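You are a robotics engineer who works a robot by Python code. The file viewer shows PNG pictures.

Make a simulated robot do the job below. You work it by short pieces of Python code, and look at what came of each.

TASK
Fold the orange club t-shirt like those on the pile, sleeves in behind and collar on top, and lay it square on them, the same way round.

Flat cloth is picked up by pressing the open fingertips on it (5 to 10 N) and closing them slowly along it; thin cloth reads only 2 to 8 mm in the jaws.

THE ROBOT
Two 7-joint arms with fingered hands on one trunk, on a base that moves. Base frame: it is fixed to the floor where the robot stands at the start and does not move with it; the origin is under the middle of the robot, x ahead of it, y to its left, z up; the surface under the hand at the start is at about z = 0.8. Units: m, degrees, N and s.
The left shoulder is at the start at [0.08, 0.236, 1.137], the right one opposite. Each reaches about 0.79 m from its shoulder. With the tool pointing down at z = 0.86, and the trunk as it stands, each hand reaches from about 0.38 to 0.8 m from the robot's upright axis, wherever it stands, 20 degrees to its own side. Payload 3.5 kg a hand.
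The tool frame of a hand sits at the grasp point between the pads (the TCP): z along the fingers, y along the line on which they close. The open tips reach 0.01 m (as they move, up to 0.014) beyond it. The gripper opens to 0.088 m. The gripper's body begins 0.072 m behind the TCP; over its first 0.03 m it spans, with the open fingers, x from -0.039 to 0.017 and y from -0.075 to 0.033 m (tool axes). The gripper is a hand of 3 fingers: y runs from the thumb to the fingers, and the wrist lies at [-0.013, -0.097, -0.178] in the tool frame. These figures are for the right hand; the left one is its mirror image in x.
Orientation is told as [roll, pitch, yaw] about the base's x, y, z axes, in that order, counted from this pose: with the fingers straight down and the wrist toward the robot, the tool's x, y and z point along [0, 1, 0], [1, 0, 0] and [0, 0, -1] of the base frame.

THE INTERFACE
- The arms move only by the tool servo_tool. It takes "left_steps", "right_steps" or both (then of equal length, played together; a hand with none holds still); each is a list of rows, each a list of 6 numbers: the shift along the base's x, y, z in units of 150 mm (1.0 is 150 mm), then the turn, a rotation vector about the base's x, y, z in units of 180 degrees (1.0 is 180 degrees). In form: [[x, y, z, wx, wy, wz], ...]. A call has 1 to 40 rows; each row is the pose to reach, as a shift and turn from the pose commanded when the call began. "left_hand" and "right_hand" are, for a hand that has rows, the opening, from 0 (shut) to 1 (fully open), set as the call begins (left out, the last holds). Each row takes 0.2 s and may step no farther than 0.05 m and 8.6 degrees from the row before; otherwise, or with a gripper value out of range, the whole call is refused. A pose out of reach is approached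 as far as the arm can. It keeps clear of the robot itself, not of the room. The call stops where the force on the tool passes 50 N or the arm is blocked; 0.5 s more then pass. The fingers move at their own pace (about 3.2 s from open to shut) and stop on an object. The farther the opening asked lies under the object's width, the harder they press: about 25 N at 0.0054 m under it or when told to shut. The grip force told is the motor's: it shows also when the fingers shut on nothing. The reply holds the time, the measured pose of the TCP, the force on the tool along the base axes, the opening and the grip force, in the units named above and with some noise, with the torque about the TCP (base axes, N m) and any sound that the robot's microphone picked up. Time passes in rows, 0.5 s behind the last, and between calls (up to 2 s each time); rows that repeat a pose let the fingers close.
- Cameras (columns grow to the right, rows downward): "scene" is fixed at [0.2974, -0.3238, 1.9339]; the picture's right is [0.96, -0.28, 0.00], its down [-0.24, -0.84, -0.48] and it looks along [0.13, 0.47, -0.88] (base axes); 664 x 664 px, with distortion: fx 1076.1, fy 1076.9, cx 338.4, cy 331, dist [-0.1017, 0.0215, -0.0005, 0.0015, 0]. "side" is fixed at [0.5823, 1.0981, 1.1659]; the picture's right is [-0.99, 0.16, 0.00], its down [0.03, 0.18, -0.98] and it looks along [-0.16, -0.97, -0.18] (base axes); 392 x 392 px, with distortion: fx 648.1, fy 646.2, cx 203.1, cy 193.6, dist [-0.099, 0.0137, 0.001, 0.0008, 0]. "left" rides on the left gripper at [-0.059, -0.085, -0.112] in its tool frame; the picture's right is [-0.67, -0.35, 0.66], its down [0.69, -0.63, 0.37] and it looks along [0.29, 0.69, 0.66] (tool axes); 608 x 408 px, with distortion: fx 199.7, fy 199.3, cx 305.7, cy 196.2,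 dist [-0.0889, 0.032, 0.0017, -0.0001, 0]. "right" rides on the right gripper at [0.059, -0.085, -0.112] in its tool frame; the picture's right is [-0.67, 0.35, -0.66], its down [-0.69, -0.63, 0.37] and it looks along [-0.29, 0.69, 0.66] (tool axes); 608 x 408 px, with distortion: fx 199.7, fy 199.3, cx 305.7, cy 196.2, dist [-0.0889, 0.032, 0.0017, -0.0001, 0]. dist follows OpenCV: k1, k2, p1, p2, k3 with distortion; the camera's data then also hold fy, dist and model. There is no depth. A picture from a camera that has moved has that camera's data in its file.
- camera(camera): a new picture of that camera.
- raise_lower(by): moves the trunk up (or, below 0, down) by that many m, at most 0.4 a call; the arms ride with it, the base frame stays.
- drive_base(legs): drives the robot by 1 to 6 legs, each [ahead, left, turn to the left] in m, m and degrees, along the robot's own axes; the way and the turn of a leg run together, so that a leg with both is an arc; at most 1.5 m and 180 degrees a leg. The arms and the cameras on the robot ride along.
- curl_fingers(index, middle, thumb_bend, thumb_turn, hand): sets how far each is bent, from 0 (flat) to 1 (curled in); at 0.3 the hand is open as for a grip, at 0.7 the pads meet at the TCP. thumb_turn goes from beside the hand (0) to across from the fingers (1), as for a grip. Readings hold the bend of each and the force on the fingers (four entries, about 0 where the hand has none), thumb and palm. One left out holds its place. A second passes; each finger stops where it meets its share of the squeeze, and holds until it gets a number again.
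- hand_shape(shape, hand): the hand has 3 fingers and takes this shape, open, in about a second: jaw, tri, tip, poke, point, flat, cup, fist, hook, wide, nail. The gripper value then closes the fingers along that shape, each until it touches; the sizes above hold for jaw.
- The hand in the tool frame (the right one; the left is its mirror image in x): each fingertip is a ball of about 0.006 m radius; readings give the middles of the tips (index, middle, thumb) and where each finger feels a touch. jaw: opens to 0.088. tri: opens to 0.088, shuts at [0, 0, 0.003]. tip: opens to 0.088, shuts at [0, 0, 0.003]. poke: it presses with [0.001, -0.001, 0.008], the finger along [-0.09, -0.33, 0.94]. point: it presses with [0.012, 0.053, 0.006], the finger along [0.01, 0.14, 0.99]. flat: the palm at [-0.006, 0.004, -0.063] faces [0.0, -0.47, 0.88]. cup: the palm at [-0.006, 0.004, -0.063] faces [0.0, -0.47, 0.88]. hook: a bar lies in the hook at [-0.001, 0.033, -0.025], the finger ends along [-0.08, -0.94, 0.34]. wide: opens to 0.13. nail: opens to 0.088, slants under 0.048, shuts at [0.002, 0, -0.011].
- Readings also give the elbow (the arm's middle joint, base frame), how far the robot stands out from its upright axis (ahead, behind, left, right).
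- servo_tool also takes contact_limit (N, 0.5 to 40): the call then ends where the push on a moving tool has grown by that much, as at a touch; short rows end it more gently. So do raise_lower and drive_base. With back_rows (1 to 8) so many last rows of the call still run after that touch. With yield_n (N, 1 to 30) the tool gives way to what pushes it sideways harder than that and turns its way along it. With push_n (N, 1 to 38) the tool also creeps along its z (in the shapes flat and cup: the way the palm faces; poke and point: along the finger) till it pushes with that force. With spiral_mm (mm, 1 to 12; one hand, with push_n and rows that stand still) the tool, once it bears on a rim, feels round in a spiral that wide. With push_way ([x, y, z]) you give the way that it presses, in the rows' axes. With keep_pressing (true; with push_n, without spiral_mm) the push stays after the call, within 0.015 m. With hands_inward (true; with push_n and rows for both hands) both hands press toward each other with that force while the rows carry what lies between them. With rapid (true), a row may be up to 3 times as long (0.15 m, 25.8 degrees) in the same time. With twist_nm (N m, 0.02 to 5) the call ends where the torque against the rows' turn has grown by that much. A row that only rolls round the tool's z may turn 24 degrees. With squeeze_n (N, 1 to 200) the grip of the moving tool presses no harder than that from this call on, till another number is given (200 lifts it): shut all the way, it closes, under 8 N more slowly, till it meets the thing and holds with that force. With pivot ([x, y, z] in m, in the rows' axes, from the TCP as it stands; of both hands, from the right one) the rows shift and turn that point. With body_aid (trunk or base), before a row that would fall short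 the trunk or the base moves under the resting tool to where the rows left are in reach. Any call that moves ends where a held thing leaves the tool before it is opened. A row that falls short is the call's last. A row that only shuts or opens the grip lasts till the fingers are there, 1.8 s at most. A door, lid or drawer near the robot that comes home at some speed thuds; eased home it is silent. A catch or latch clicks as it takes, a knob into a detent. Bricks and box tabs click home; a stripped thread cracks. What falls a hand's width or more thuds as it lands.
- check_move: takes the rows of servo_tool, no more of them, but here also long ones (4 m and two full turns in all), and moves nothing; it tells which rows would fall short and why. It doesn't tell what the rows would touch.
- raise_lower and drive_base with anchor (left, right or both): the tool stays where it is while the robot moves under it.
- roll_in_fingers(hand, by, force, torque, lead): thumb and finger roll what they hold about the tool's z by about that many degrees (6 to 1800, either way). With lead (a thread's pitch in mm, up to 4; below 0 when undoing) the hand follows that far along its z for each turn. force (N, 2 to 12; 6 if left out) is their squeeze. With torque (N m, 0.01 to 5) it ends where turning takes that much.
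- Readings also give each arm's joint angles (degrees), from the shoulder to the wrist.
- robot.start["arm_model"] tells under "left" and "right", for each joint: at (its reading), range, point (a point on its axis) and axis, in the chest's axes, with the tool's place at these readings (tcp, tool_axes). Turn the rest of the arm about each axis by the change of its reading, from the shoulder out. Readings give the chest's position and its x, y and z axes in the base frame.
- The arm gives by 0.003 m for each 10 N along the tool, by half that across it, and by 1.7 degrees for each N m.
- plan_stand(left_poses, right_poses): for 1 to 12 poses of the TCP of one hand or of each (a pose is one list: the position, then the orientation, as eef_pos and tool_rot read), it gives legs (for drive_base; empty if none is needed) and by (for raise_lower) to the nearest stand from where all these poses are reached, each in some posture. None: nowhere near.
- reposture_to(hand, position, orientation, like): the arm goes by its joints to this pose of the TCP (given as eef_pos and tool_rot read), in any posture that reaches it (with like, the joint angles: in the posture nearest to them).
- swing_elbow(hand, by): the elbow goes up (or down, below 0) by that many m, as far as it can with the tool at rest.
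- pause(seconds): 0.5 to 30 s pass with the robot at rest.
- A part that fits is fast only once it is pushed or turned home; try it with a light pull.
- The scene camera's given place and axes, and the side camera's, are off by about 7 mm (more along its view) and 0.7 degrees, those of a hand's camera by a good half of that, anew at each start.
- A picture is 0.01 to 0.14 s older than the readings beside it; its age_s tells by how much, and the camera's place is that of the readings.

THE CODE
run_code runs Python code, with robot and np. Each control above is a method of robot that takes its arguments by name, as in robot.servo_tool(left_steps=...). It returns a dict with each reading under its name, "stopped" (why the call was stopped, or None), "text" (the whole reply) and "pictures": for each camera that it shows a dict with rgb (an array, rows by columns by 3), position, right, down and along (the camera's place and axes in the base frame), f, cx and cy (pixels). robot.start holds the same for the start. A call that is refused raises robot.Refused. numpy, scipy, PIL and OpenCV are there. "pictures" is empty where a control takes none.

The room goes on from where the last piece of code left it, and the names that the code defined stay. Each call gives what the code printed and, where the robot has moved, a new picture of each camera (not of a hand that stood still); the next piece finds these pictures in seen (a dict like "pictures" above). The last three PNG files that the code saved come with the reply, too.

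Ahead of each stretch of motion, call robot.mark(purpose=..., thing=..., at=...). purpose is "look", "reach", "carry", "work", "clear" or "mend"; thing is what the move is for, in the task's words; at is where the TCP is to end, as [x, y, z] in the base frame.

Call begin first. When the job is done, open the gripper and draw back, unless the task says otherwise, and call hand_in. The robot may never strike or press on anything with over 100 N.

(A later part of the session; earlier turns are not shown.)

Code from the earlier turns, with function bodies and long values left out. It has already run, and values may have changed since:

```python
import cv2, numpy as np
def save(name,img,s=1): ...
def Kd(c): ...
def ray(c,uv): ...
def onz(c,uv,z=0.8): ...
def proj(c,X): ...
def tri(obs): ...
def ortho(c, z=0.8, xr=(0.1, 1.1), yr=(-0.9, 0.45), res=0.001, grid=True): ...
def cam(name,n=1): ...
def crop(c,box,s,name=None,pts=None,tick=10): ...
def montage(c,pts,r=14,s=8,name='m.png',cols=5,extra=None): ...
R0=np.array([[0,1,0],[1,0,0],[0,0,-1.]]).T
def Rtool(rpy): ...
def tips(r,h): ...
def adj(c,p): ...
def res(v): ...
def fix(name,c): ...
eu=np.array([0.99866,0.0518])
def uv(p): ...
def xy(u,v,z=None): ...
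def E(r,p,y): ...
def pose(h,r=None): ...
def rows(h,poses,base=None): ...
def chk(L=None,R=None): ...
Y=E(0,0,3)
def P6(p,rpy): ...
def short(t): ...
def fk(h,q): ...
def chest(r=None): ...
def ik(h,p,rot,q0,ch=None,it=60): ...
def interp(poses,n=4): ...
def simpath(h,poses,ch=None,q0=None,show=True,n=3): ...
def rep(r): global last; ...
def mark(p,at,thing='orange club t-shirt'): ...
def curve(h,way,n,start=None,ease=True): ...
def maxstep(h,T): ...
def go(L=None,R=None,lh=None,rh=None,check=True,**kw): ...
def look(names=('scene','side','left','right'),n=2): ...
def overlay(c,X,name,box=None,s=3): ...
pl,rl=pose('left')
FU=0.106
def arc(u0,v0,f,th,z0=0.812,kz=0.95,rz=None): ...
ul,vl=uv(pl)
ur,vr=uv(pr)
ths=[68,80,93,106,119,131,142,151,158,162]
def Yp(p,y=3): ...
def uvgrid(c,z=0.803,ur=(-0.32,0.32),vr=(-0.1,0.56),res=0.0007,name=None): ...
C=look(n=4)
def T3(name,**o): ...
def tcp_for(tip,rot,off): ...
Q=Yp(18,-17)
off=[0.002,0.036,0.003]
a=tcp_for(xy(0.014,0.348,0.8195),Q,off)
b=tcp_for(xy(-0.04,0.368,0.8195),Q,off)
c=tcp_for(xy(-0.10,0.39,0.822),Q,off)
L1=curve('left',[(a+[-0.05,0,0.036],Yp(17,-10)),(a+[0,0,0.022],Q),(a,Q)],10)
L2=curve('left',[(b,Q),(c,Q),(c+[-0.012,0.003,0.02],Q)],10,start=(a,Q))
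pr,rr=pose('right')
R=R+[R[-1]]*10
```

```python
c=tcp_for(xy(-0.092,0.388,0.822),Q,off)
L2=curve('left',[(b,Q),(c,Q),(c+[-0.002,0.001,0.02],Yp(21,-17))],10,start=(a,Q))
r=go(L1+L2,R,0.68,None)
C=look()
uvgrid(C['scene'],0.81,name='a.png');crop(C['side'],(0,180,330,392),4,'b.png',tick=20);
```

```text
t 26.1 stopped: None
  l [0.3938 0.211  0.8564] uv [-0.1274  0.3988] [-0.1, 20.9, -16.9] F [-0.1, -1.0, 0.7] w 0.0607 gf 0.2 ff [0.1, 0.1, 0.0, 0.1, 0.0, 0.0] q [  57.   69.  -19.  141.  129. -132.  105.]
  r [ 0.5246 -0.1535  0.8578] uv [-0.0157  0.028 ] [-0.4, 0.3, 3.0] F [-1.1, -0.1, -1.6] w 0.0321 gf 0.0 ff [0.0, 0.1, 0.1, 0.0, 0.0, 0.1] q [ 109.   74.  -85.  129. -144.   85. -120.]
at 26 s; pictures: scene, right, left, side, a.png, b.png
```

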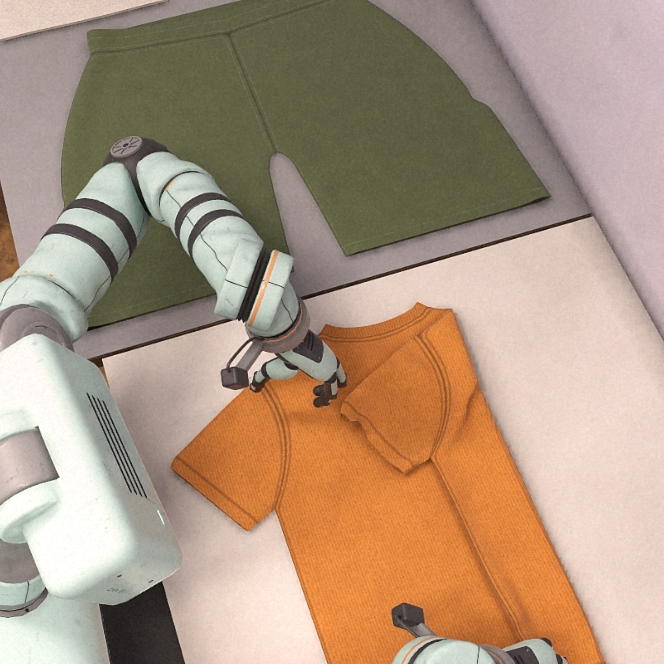

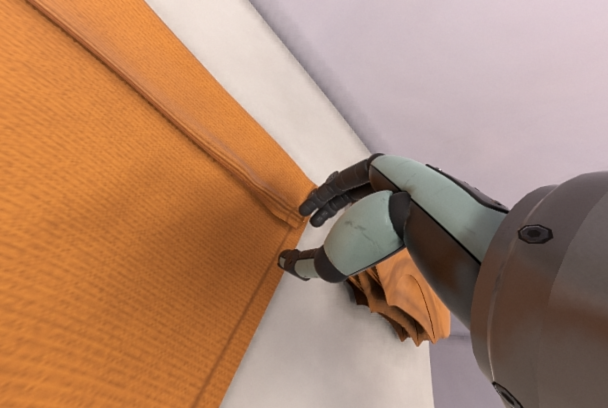

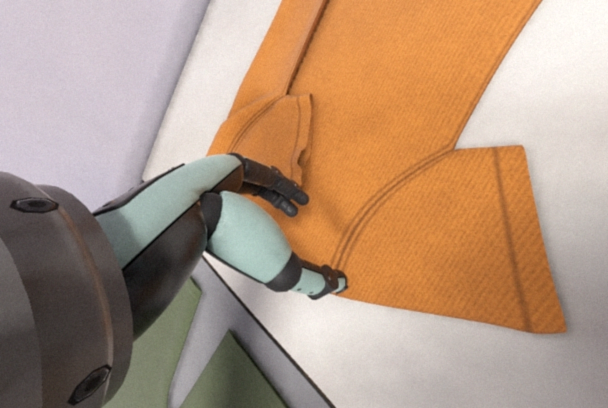

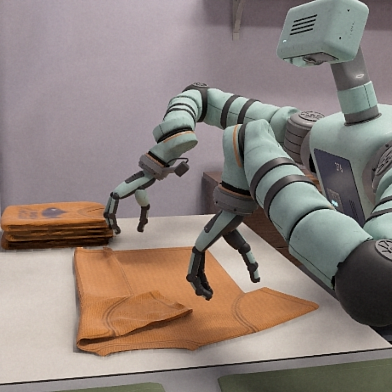

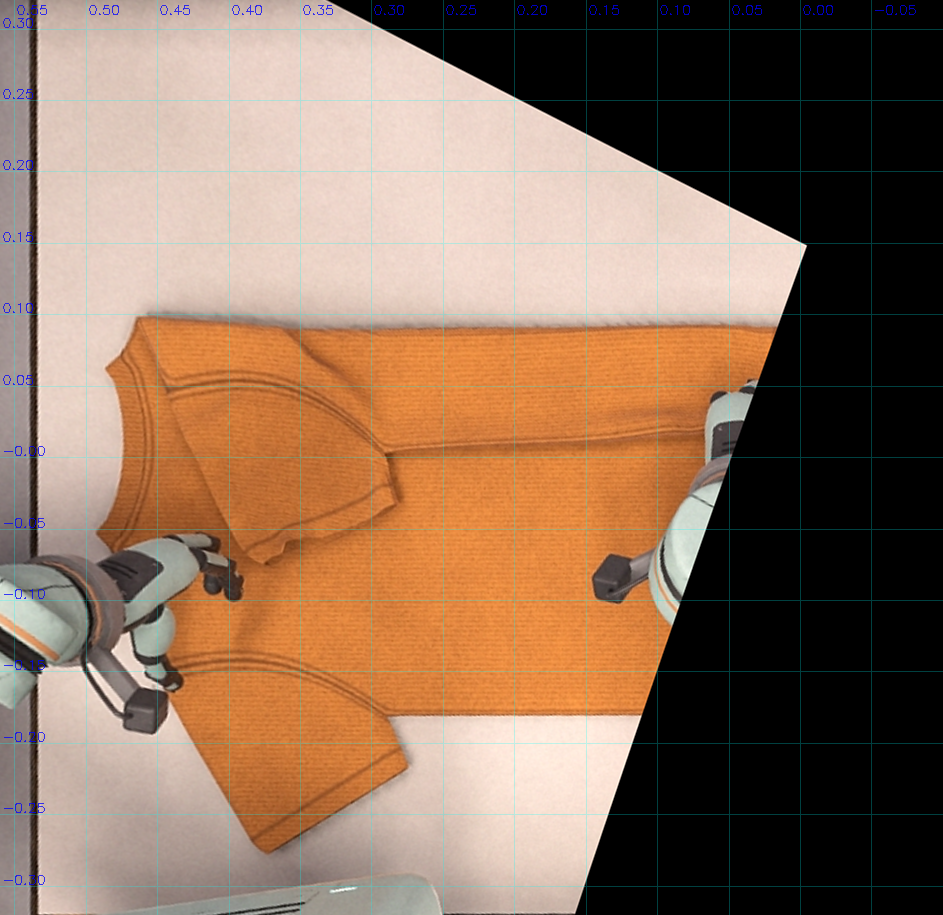

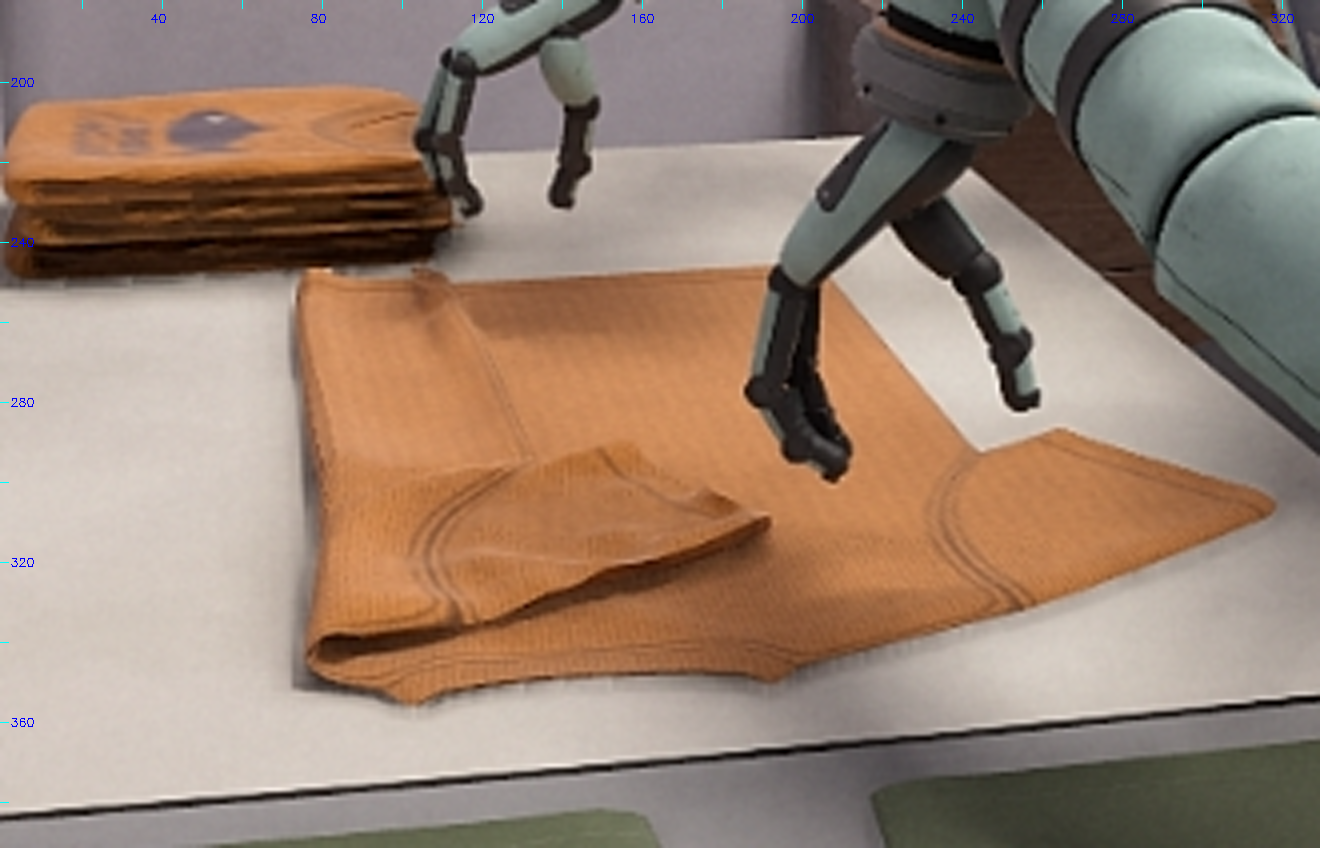

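```python
for bx in [0.17,0.19,0.21]:
    d=np.array([bx,0,0])
    print(bx,short(chk([(d+xy(-0.244,0.365,0.85),Y),(d+xy(-0.244,0.365,0.805),Y),(d+xy(-0.113,0.365,0.92),Yp(8)),(d+xy(0.01,0.365,0.825),Yp(5)),(d+xy(0.01,0.365,0.83),Yp(-12)),(d+xy(0.10,0.385,0.83),Yp(-15))],
          [(d+xy(-0.156,0.03,0.85),Y),(d+xy(-0.156,0.03,0.805),Y),(d+xy(-0.113,0.03,0.85),Y),(d+xy(-0.07,0.03,0.82),Yp(-12)),(d+xy(0.0,0.03,0.82),Yp(-15))])))
```

```text
Traceback (most recent call last):
  File "code26", line 4, in <module>
    print(bx,short(chk([(d+xy(-0.244,0.365,0.85),Y),(d+xy(-0.244,0.365,0.805),Y),(d+xy(-0.113,0.365,0.92),Yp(8)),(d+xy(0.01,0.365,0.825),Yp(5)),(d+xy(0.01,0.365,0.83),Yp(-12)),(d+xy(0.10,0.385,0.83),Yp(-15))],
                   ~~~^^^^^^^^^^^^^^^^^^^^^^^^^^^^^^^^^^^^^^^^^^^^^^^^^^^^^^^^^^^^^^^^^^^^^^^^^^^^^^^^^^^^^^^^^^^^^^^^^^^^^^^^^^^^^^^^^^^^^^^^^^^^^^^^^^^^^^^^^^^^^^^^^^^^^^^^^^^^^^^^^^^^^^^^^^^^^^^^^^^^^^^^^^^
  File "code8", line 16, in chk
    r=robot.check_move(**kw); return r['text']
Refused: give rows for one hand, or as many for the one as for the other
at 26 s; pictures: none, as the robot has not moved
```

```python
for bx in [0.17,0.19,0.21]:
    d=np.array([bx,0,0])
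    print(bx,short(chk([(d+xy(-0.244,0.365,0.85),Y),(d+xy(-0.244,0.365,0.805),Y),(d+xy(-0.113,0.365,0.92),Yp(8)),(d+xy(0.01,0.365,0.825),Yp(5)),(d+xy(0.01,0.365,0.83),Yp(-12)),(d+xy(0.10,0.385,0.83),Yp(-15))],
          [(d+xy(-0.156,0.03,0.85),Y),(d+xy(-0.156,0.03,0.805),Y),(d+xy(-0.113,0.03,0.85),Y),(d+xy(-0.07,0.03,0.82),Y),(d+xy(-0.07,0.03,0.82),Yp(-12)),(d+xy(0.0,0.03,0.82),Yp(-15))])))
```

```text
0.17 every row is in reach
0.19 every row is in reach
0.21 every row is in reach
at 26 s; pictures: scene, side
```

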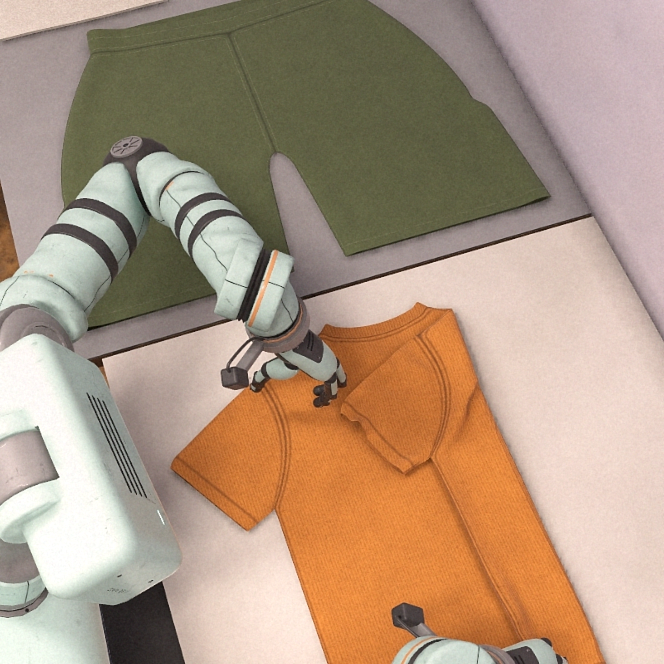

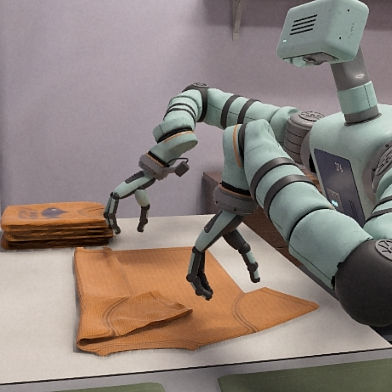

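```python
C=look(('scene','right'),3)
print('near sleeve tip',uv(onz(C['scene'],[(171,467.5)],0.803)),'near hem',uv(onz(fix('side',cam('side',2)),[(205.5,246.5)],0.804)))
mark('reach',xy(-0.247,0.366,0.812))
r=rep(robot.drive_base(legs=[[-0.185,0,0]]));print(r['robot x, y, heading'])
L=curve('left',[(xy(-0.265,0.372,0.848),Yp(4,0)),(xy(-0.247,0.366,0.83),Y)],8)
R=curve('right',[(xy(-0.165,0.028,0.845),Y),(xy(-0.158,0.028,0.83),Y)],8)
r=go(L,R,0.30,0.26)
C=look()
for h in ['left','right']:
    T=tips(r,h);G=T.copy();G[:,2]=0.803;print(h,uv(T))
    overlay(C[h],G,h+'.png',(180,130,430,360),4)
```

```text
near sleeve tip [[-0.2765  0.3758]] near hem [[-0.1799 -0.    ]]
t 28.2 stopped: None
  l [0.207  0.2107 0.8561] uv [-0.314   0.4082] [-0.1, 20.9, -16.9] F [-0.2, -1.3, -1.2] w 0.0607 gf 0.1 ff [0.0, 0.0, 0.0, 0.0, 0.1, 0.0] q [  57.   69.  -19.  141.  129. -132.  105.]
  r [ 0.3378 -0.1536  0.8575] uv [-0.2022  0.0376] [-0.3, 0.3, 3.0] F [-2.0, -0.4, -0.1] w 0.032 gf 0.1 ff [0.0, 0.0, 0.0, 0.1, 0.0, 0.1] q [ 109.   74.  -86.  129. -144.   85. -120.]
[-0.1859, -0.0014, -0.3]
t 30.3 stopped: None
  l [0.2758 0.1724 0.8299] uv [-0.2473  0.3664] [0.1, 0.1, 3.0] F [-0.4, 0.1, 1.4] w 0.0256 gf 0.1 ff [0.0, 0.0, 0.1, 0.0, 0.0, 0.0] q [  59.   57.  -33.  142.   96. -138.  127.]
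  r [ 0.3823 -0.1612  0.8305] uv [-0.1582  0.0277] [0.0, -0.2, 3.1] F [-1.0, -0.2, -1.0] w 0.0231 gf 0.1 ff [0.1, 0.0, 0.0, 0.1, 0.0, 0.1] q [ 104.   71.  -86.  120. -145.   78. -122.]
left [[-0.2279  0.3609]
 [-0.228   0.3757]
 [-0.2672  0.3662]]
right [[-0.1409  0.0329]
 [-0.1404  0.0187]
 [-0.1765  0.0278]]
at 30 s; pictures: scene, right, left, side, left.png, right.png
```

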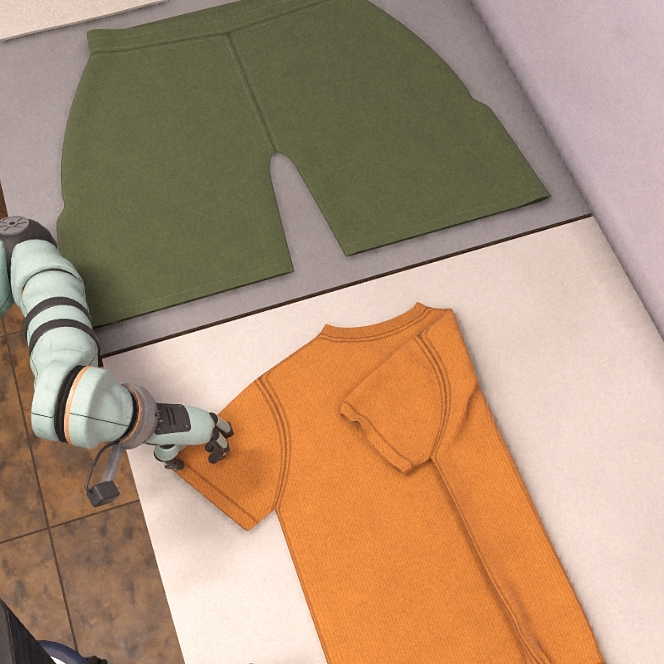

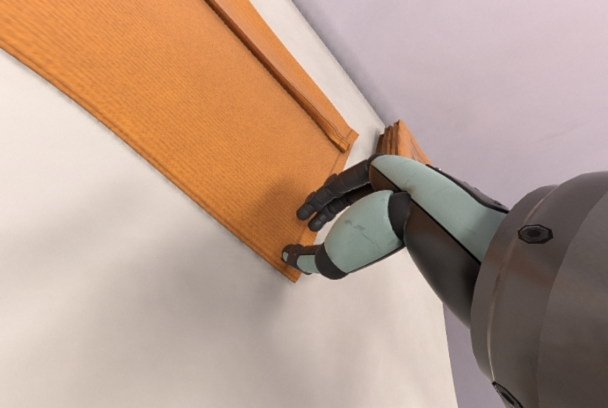

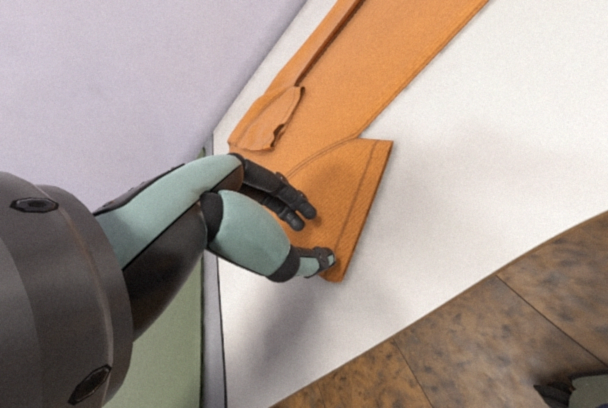

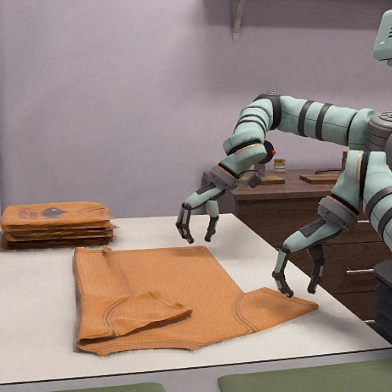

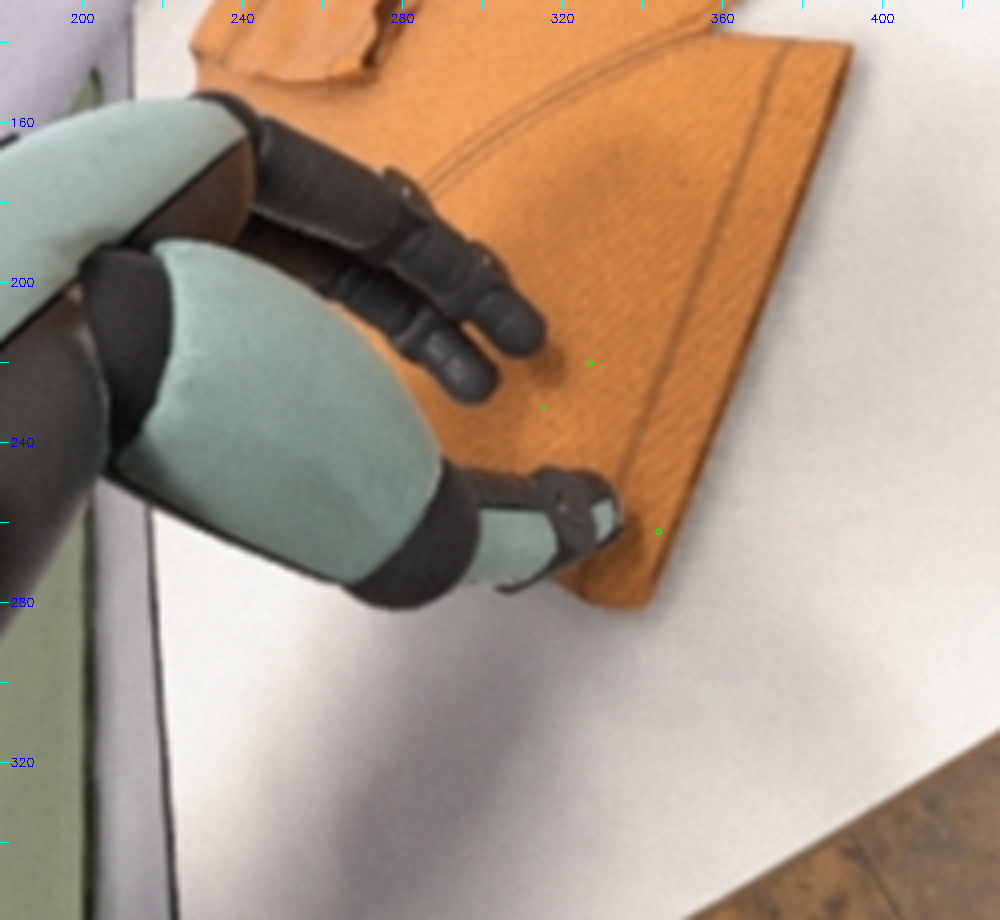

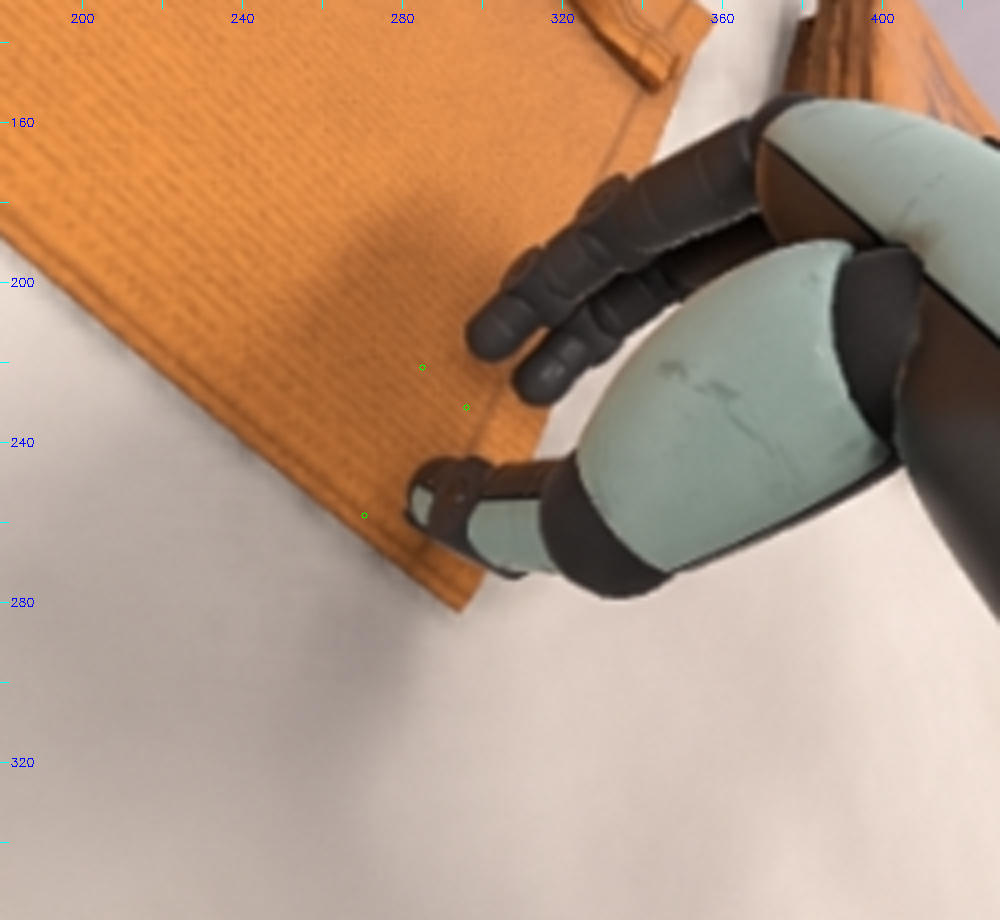

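```python
def press(n=8,dl=(0,0,0),dr=(0,0,0),f=7):
    pl,rl=pose('left');pr,rr=pose('right')
    L=[(pl+np.array(dl)*min(1,(i+1)/2),rl) for i in range(n)];R=[(pr+np.array(dr)*min(1,(i+1)/2),rr) for i in range(n)]
    return go(L,R,push_n=f,check=False)
def pinch(dl,dr,k,n,f=7,**kw):
    pl,rl=pose('left');pr,rr=pose('right')
    sh=[min(1,(i+1)/k) for i in range(n)]
    return go([(pl+np.array(dl)*s,rl) for s in sh],[(pr+np.array(dr)*s,rr) for s in sh],0,0,push_n=f,check=False,**kw)
r=press(8,(0.001,0,-0.009),(0.0005,0,-0.009))
assert min(r['left_ft_force'][2],r['right_ft_force'][2])>4
r=pinch(np.r_[0.011*eu,0],np.r_[0.010*eu,0],4.2,7)
pl,rl=pose('left');pr,rr=pose('right')
ul,vl=uv(pl);ur,vr=uv(pr)
FU=-0.114
ths=[5,13,24,36,48,58]
L=[(arc(ul,vl,FU,t,kz=0.88),rl) for t in ths];R=[(arc(ur,vr,FU,t,rz=0.032),rr) for t in ths]
mark('work',xy(2*FU-ul,vl,0.83))
r=go(L,R)
```

```text
t 32.3 stopped: None
  l [0.2763 0.172  0.8126] uv [-0.2468  0.366 ] [0.1, 0.1, 3.0] F [-0.7, 1.3, 0.4] w 0.0256 gf 0.1 ff [0.0, 0.0, 0.1, 0.1, 0.1, 0.0] q [  56.   56.  -33.  141.   90. -136.  124.]
  r [ 0.3825 -0.161   0.8107] uv [-0.158   0.0279] [0.0, -0.3, 3.1] F [-1.2, 0.1, 6.6] w 0.0243 gf 0.1 ff [0.0, 0.1, 0.1, 0.0, 0.0, 0.0] q [ 102.   70.  -87.  119. -148.   76. -120.]
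Traceback (most recent call last):
  File "code29", line 11, in <module>
    assert min(r['left_ft_force'][2],r['right_ft_force'][2])>4
           ^^^^^^^^^^^^^^^^^^^^^^^^^^^^^^^^^^^^^^^^^^^^^^^^^^^
AssertionError
at 32 s; pictures: scene, right, left, side
```

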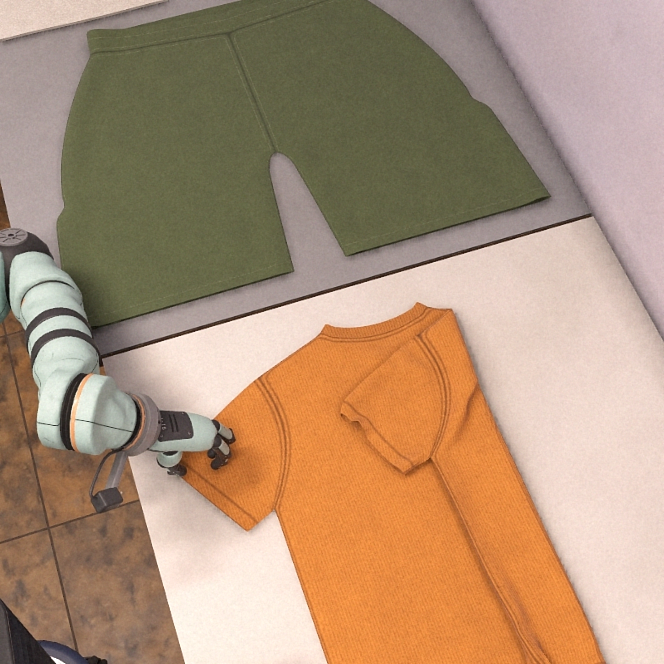

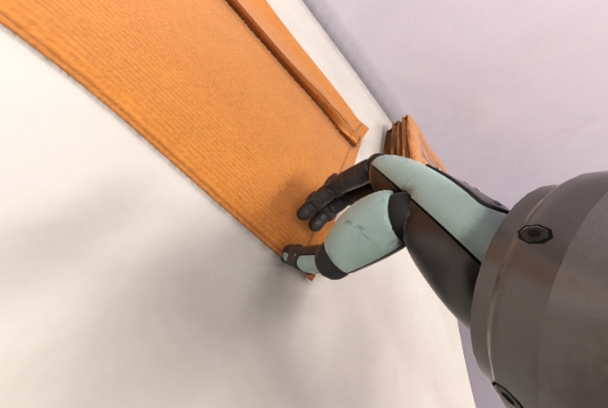

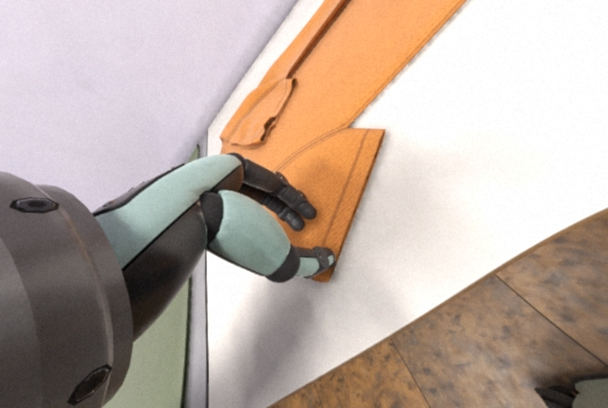

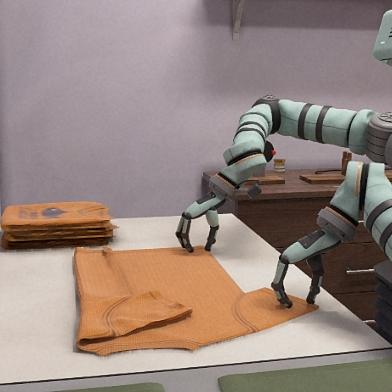

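```python
r=press(4)
assert min(r['left_ft_force'][2],r['right_ft_force'][2])>4
r=pinch(np.r_[0.011*eu,0],np.r_[0.010*eu,0],4.2,7)
pl,rl=pose('left');pr,rr=pose('right')
ul,vl=uv(pl);ur,vr=uv(pr)
FU=-0.114
ths=[5,13,24,36,48,58]
L=[(arc(ul,vl,FU,t,kz=0.88),rl) for t in ths];R=[(arc(ur,vr,FU,t,rz=0.032),rr) for t in ths]
mark('work',xy(2*FU-ul,vl,0.83))
r=go(L,R)
```

```text
t 33.4 stopped: None
  l [0.2765 0.1722 0.8112] uv [-0.2466  0.3662] [0.1, 0.1, 3.0] F [-1.7, 2.1, 7.9] w 0.0266 gf 0.1 ff [0.0, 0.0, 0.0, 0.0, 0.0, 0.0] q [  55.   55.  -33.  141.   90. -136.  124.]
  r [ 0.3825 -0.1612  0.8109] uv [-0.158   0.0277] [0.0, -0.4, 3.1] F [-1.9, -0.7, 7.6] w 0.0234 gf 0.0 ff [0.0, 0.0, 0.1, 0.0, 0.0, 0.0] q [ 102.   70.  -87.  119. -148.   76. -120.]
t 35.4 stopped: None
  l [0.2867 0.1729 0.8115] uv [-0.2363  0.3663] [0.1, 0.1, 3.0] F [-2.3, -0.6, 6.8] w 0.0 gf 24.6 ff [0.1, 0.0, 0.0, 0.0, 0.0, 0.0] q [  55.   55.  -32.  139.   88. -134.  121.]
  r [ 0.3917 -0.1598  0.8108] uv [-0.1487  0.0286] [0.0, -0.3, 3.2] F [-1.6, 0.9, 7.3] w 0.0 gf 25.1 ff [0.1, 0.1, 0.0, 0.1, 0.0, 0.1] q [ 102.   68.  -87.  116. -147.   76. -121.]
t 37.4 stopped: None
  l [0.3452 0.1751 0.9007] uv [-0.1778  0.3655] [-0.1, 0.0, 3.0] F [-1.1, 1.4, -0.7] w 0.0 gf 24.7 ff [0.0, 0.0, 0.0, 0.1, 0.0, 0.1] q [  72.   57.  -29.  126.  104. -136.  118.]
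  r [ 0.4092 -0.1598  0.8362] uv [-0.1312  0.0277] [0.0, -0.2, 3.1] F [-3.1, 0.4, -0.6] w 0.0 gf 24.7 ff [0.0, 0.0, 0.0, 0.0, 0.0, 0.0] q [ 105.   68.  -86.  113. -142.   76. -126.]
at 37 s; pictures: scene, right, left, side
```

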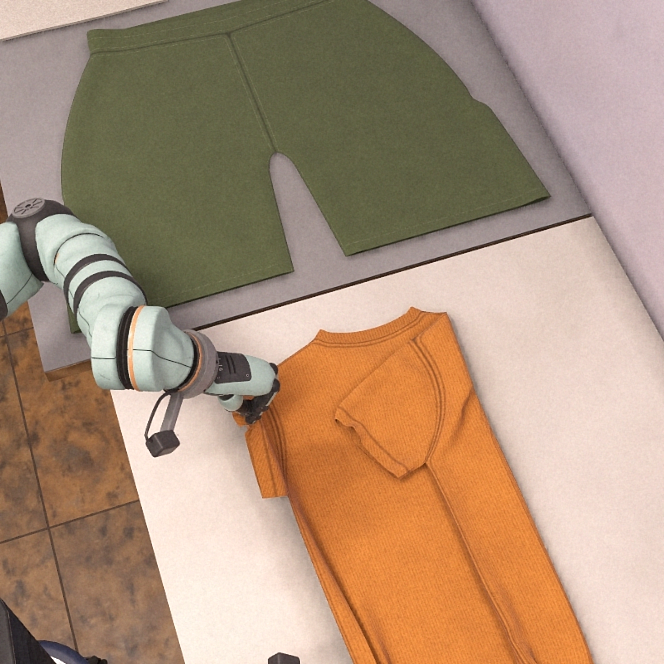

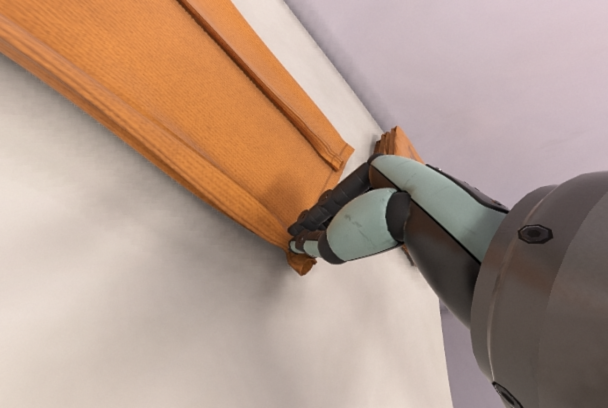

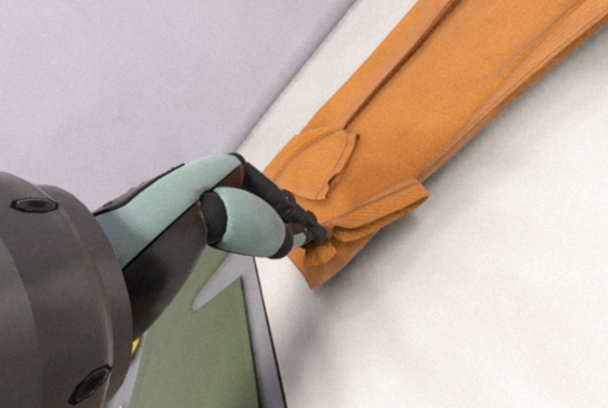

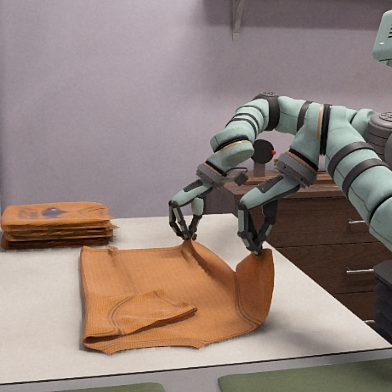

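```python
C=look()
uvgrid(C['scene'],0.808,name='a.png');uvgrid(C['right'],0.808,name='b.png',ur=(-0.22,0.18),vr=(-0.08,0.35),res=0.0005);crop(C['side'],(0,180,330,392),4,'c.png',tick=20);
```

```text
at 38 s; pictures: a.png, b.png, c.png
```

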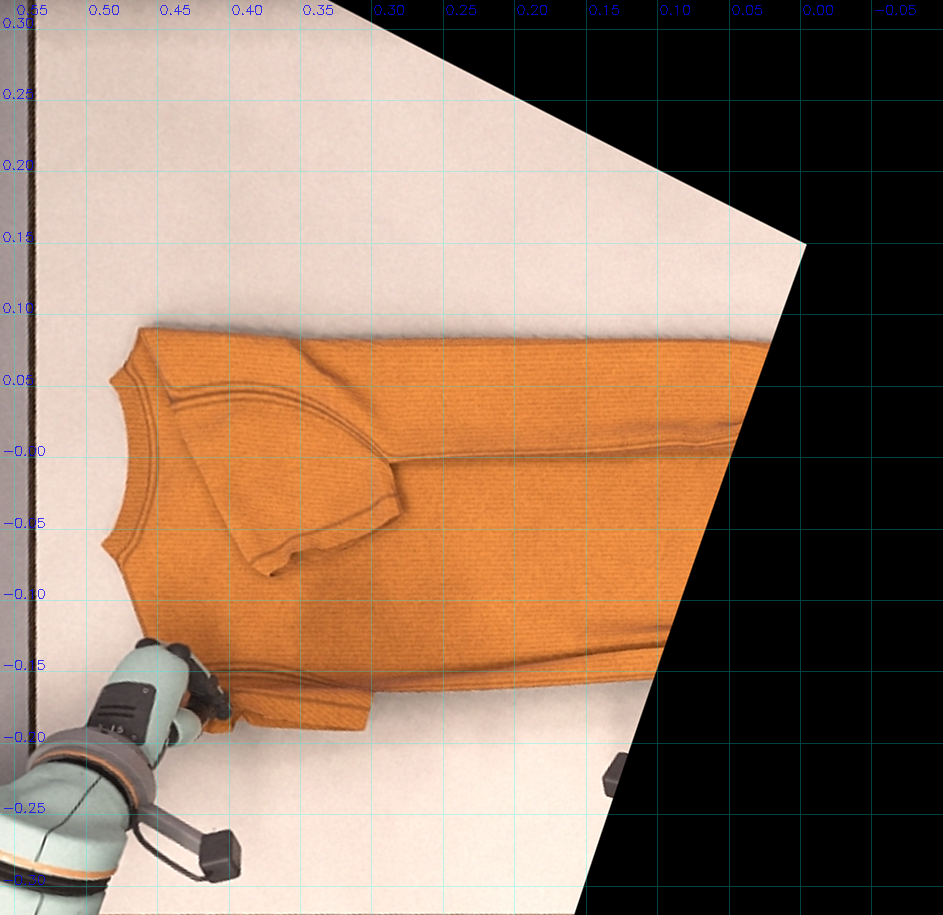

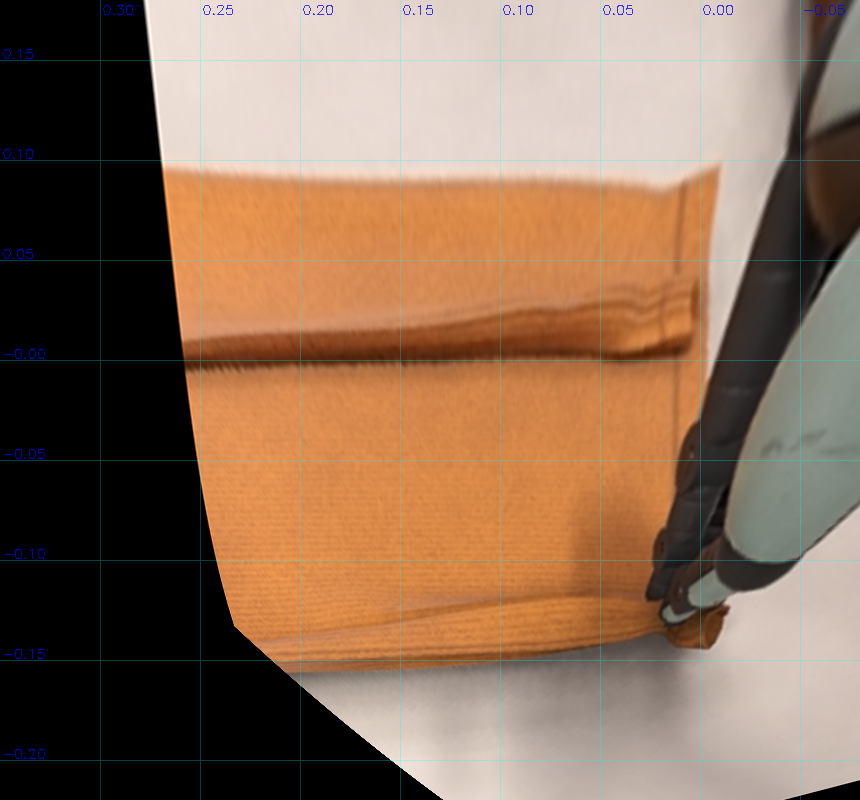

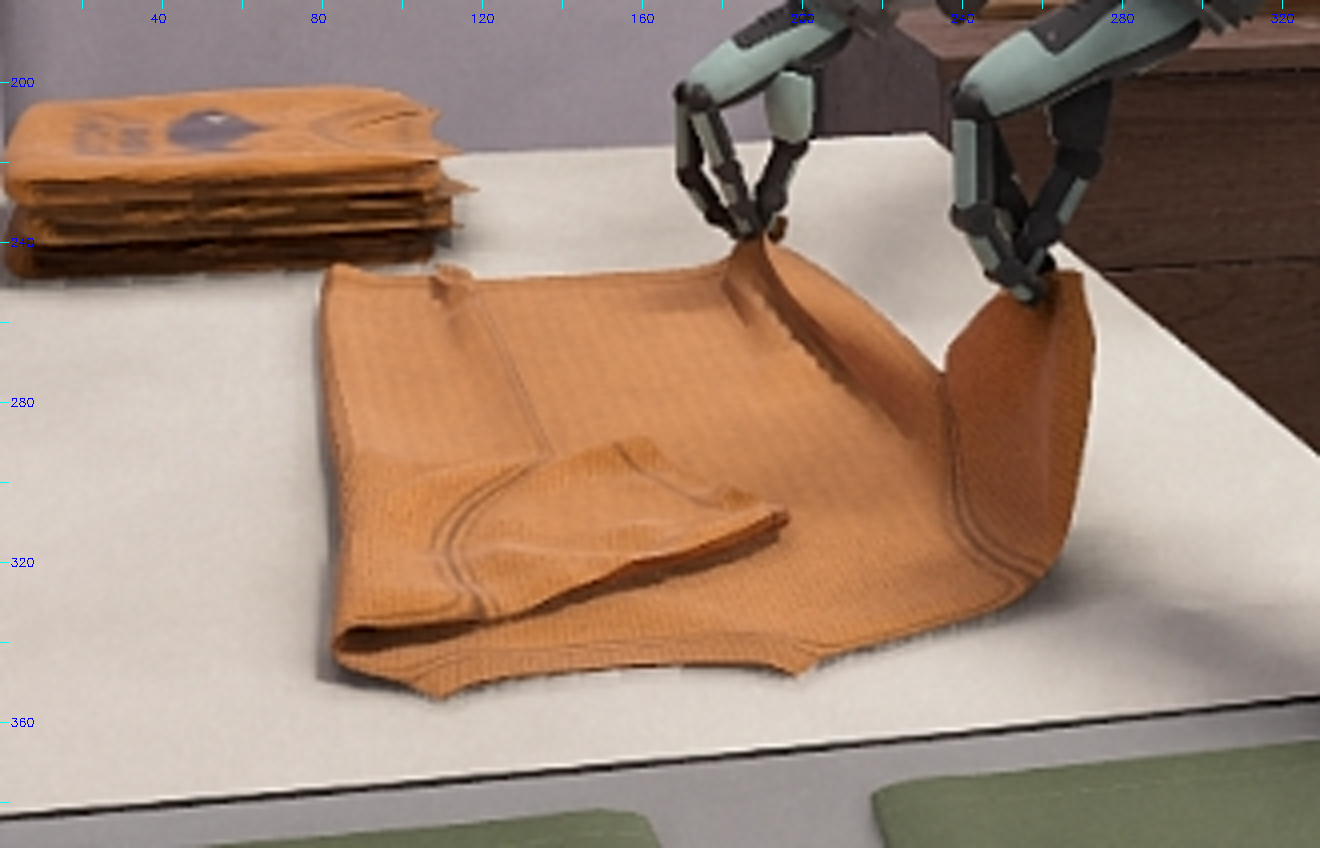

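```python
FU=-0.120
ths=[70,82,95,108,121,133,144,153,160,165]
L=[(arc(ul,vl,FU,t,kz=0.86)+[0,0,0.006*(i+1)/10],Yp(8*(i+1)/10)) for i,t in enumerate(ths)]
R=[(arc(ur,vr,FU,t,rz=0.024)+np.r_[0*eu,0.012]*(i+1)/10,Yp(5*(i+1)/10)) for i,t in enumerate(ths)]
print(uv(L[-1][0]),L[-1][0],uv(R[-1][0]),R[-1][0])
r=go(L,R)
C=look()
uvgrid(C['scene'],0.808,name='a.png');uvgrid(C['right'],0.808,name='b.png',ur=(-0.22,0.18),vr=(-0.08,0.35),res=0.0005);crop(C['side'],(0,180,330,392),4,'c.png',tick=20);
```

```text
[-0.0076  0.3663] [0.5151 0.1847 0.8439] [-0.0923  0.0286] [ 0.4481 -0.1569  0.8302]
t 40.9 stopped: None
  l [0.5153 0.1852 0.8434] uv [-0.0074  0.3668] [0.0, 7.9, 3.2] F [-2.0, -0.6, -0.1] w 0.0 gf 24.8 ff [0.0, 0.0, 0.1, 0.1, 0.1, 0.0] q [  79.   36.  -24.   75.   75. -115.   72.]
  r [ 0.4475 -0.1572  0.8295] uv [-0.0929  0.0283] [-0.1, 5.2, 2.9] F [-1.5, -1.0, 0.2] w 0.0 gf 24.7 ff [0.1, 0.0, 0.0, 0.0, 0.0, 0.0] q [ 106.   62.  -85.   99. -132.   75. -136.]
at 41 s; pictures: scene, right, left, side, a.png, b.png, c.png
```

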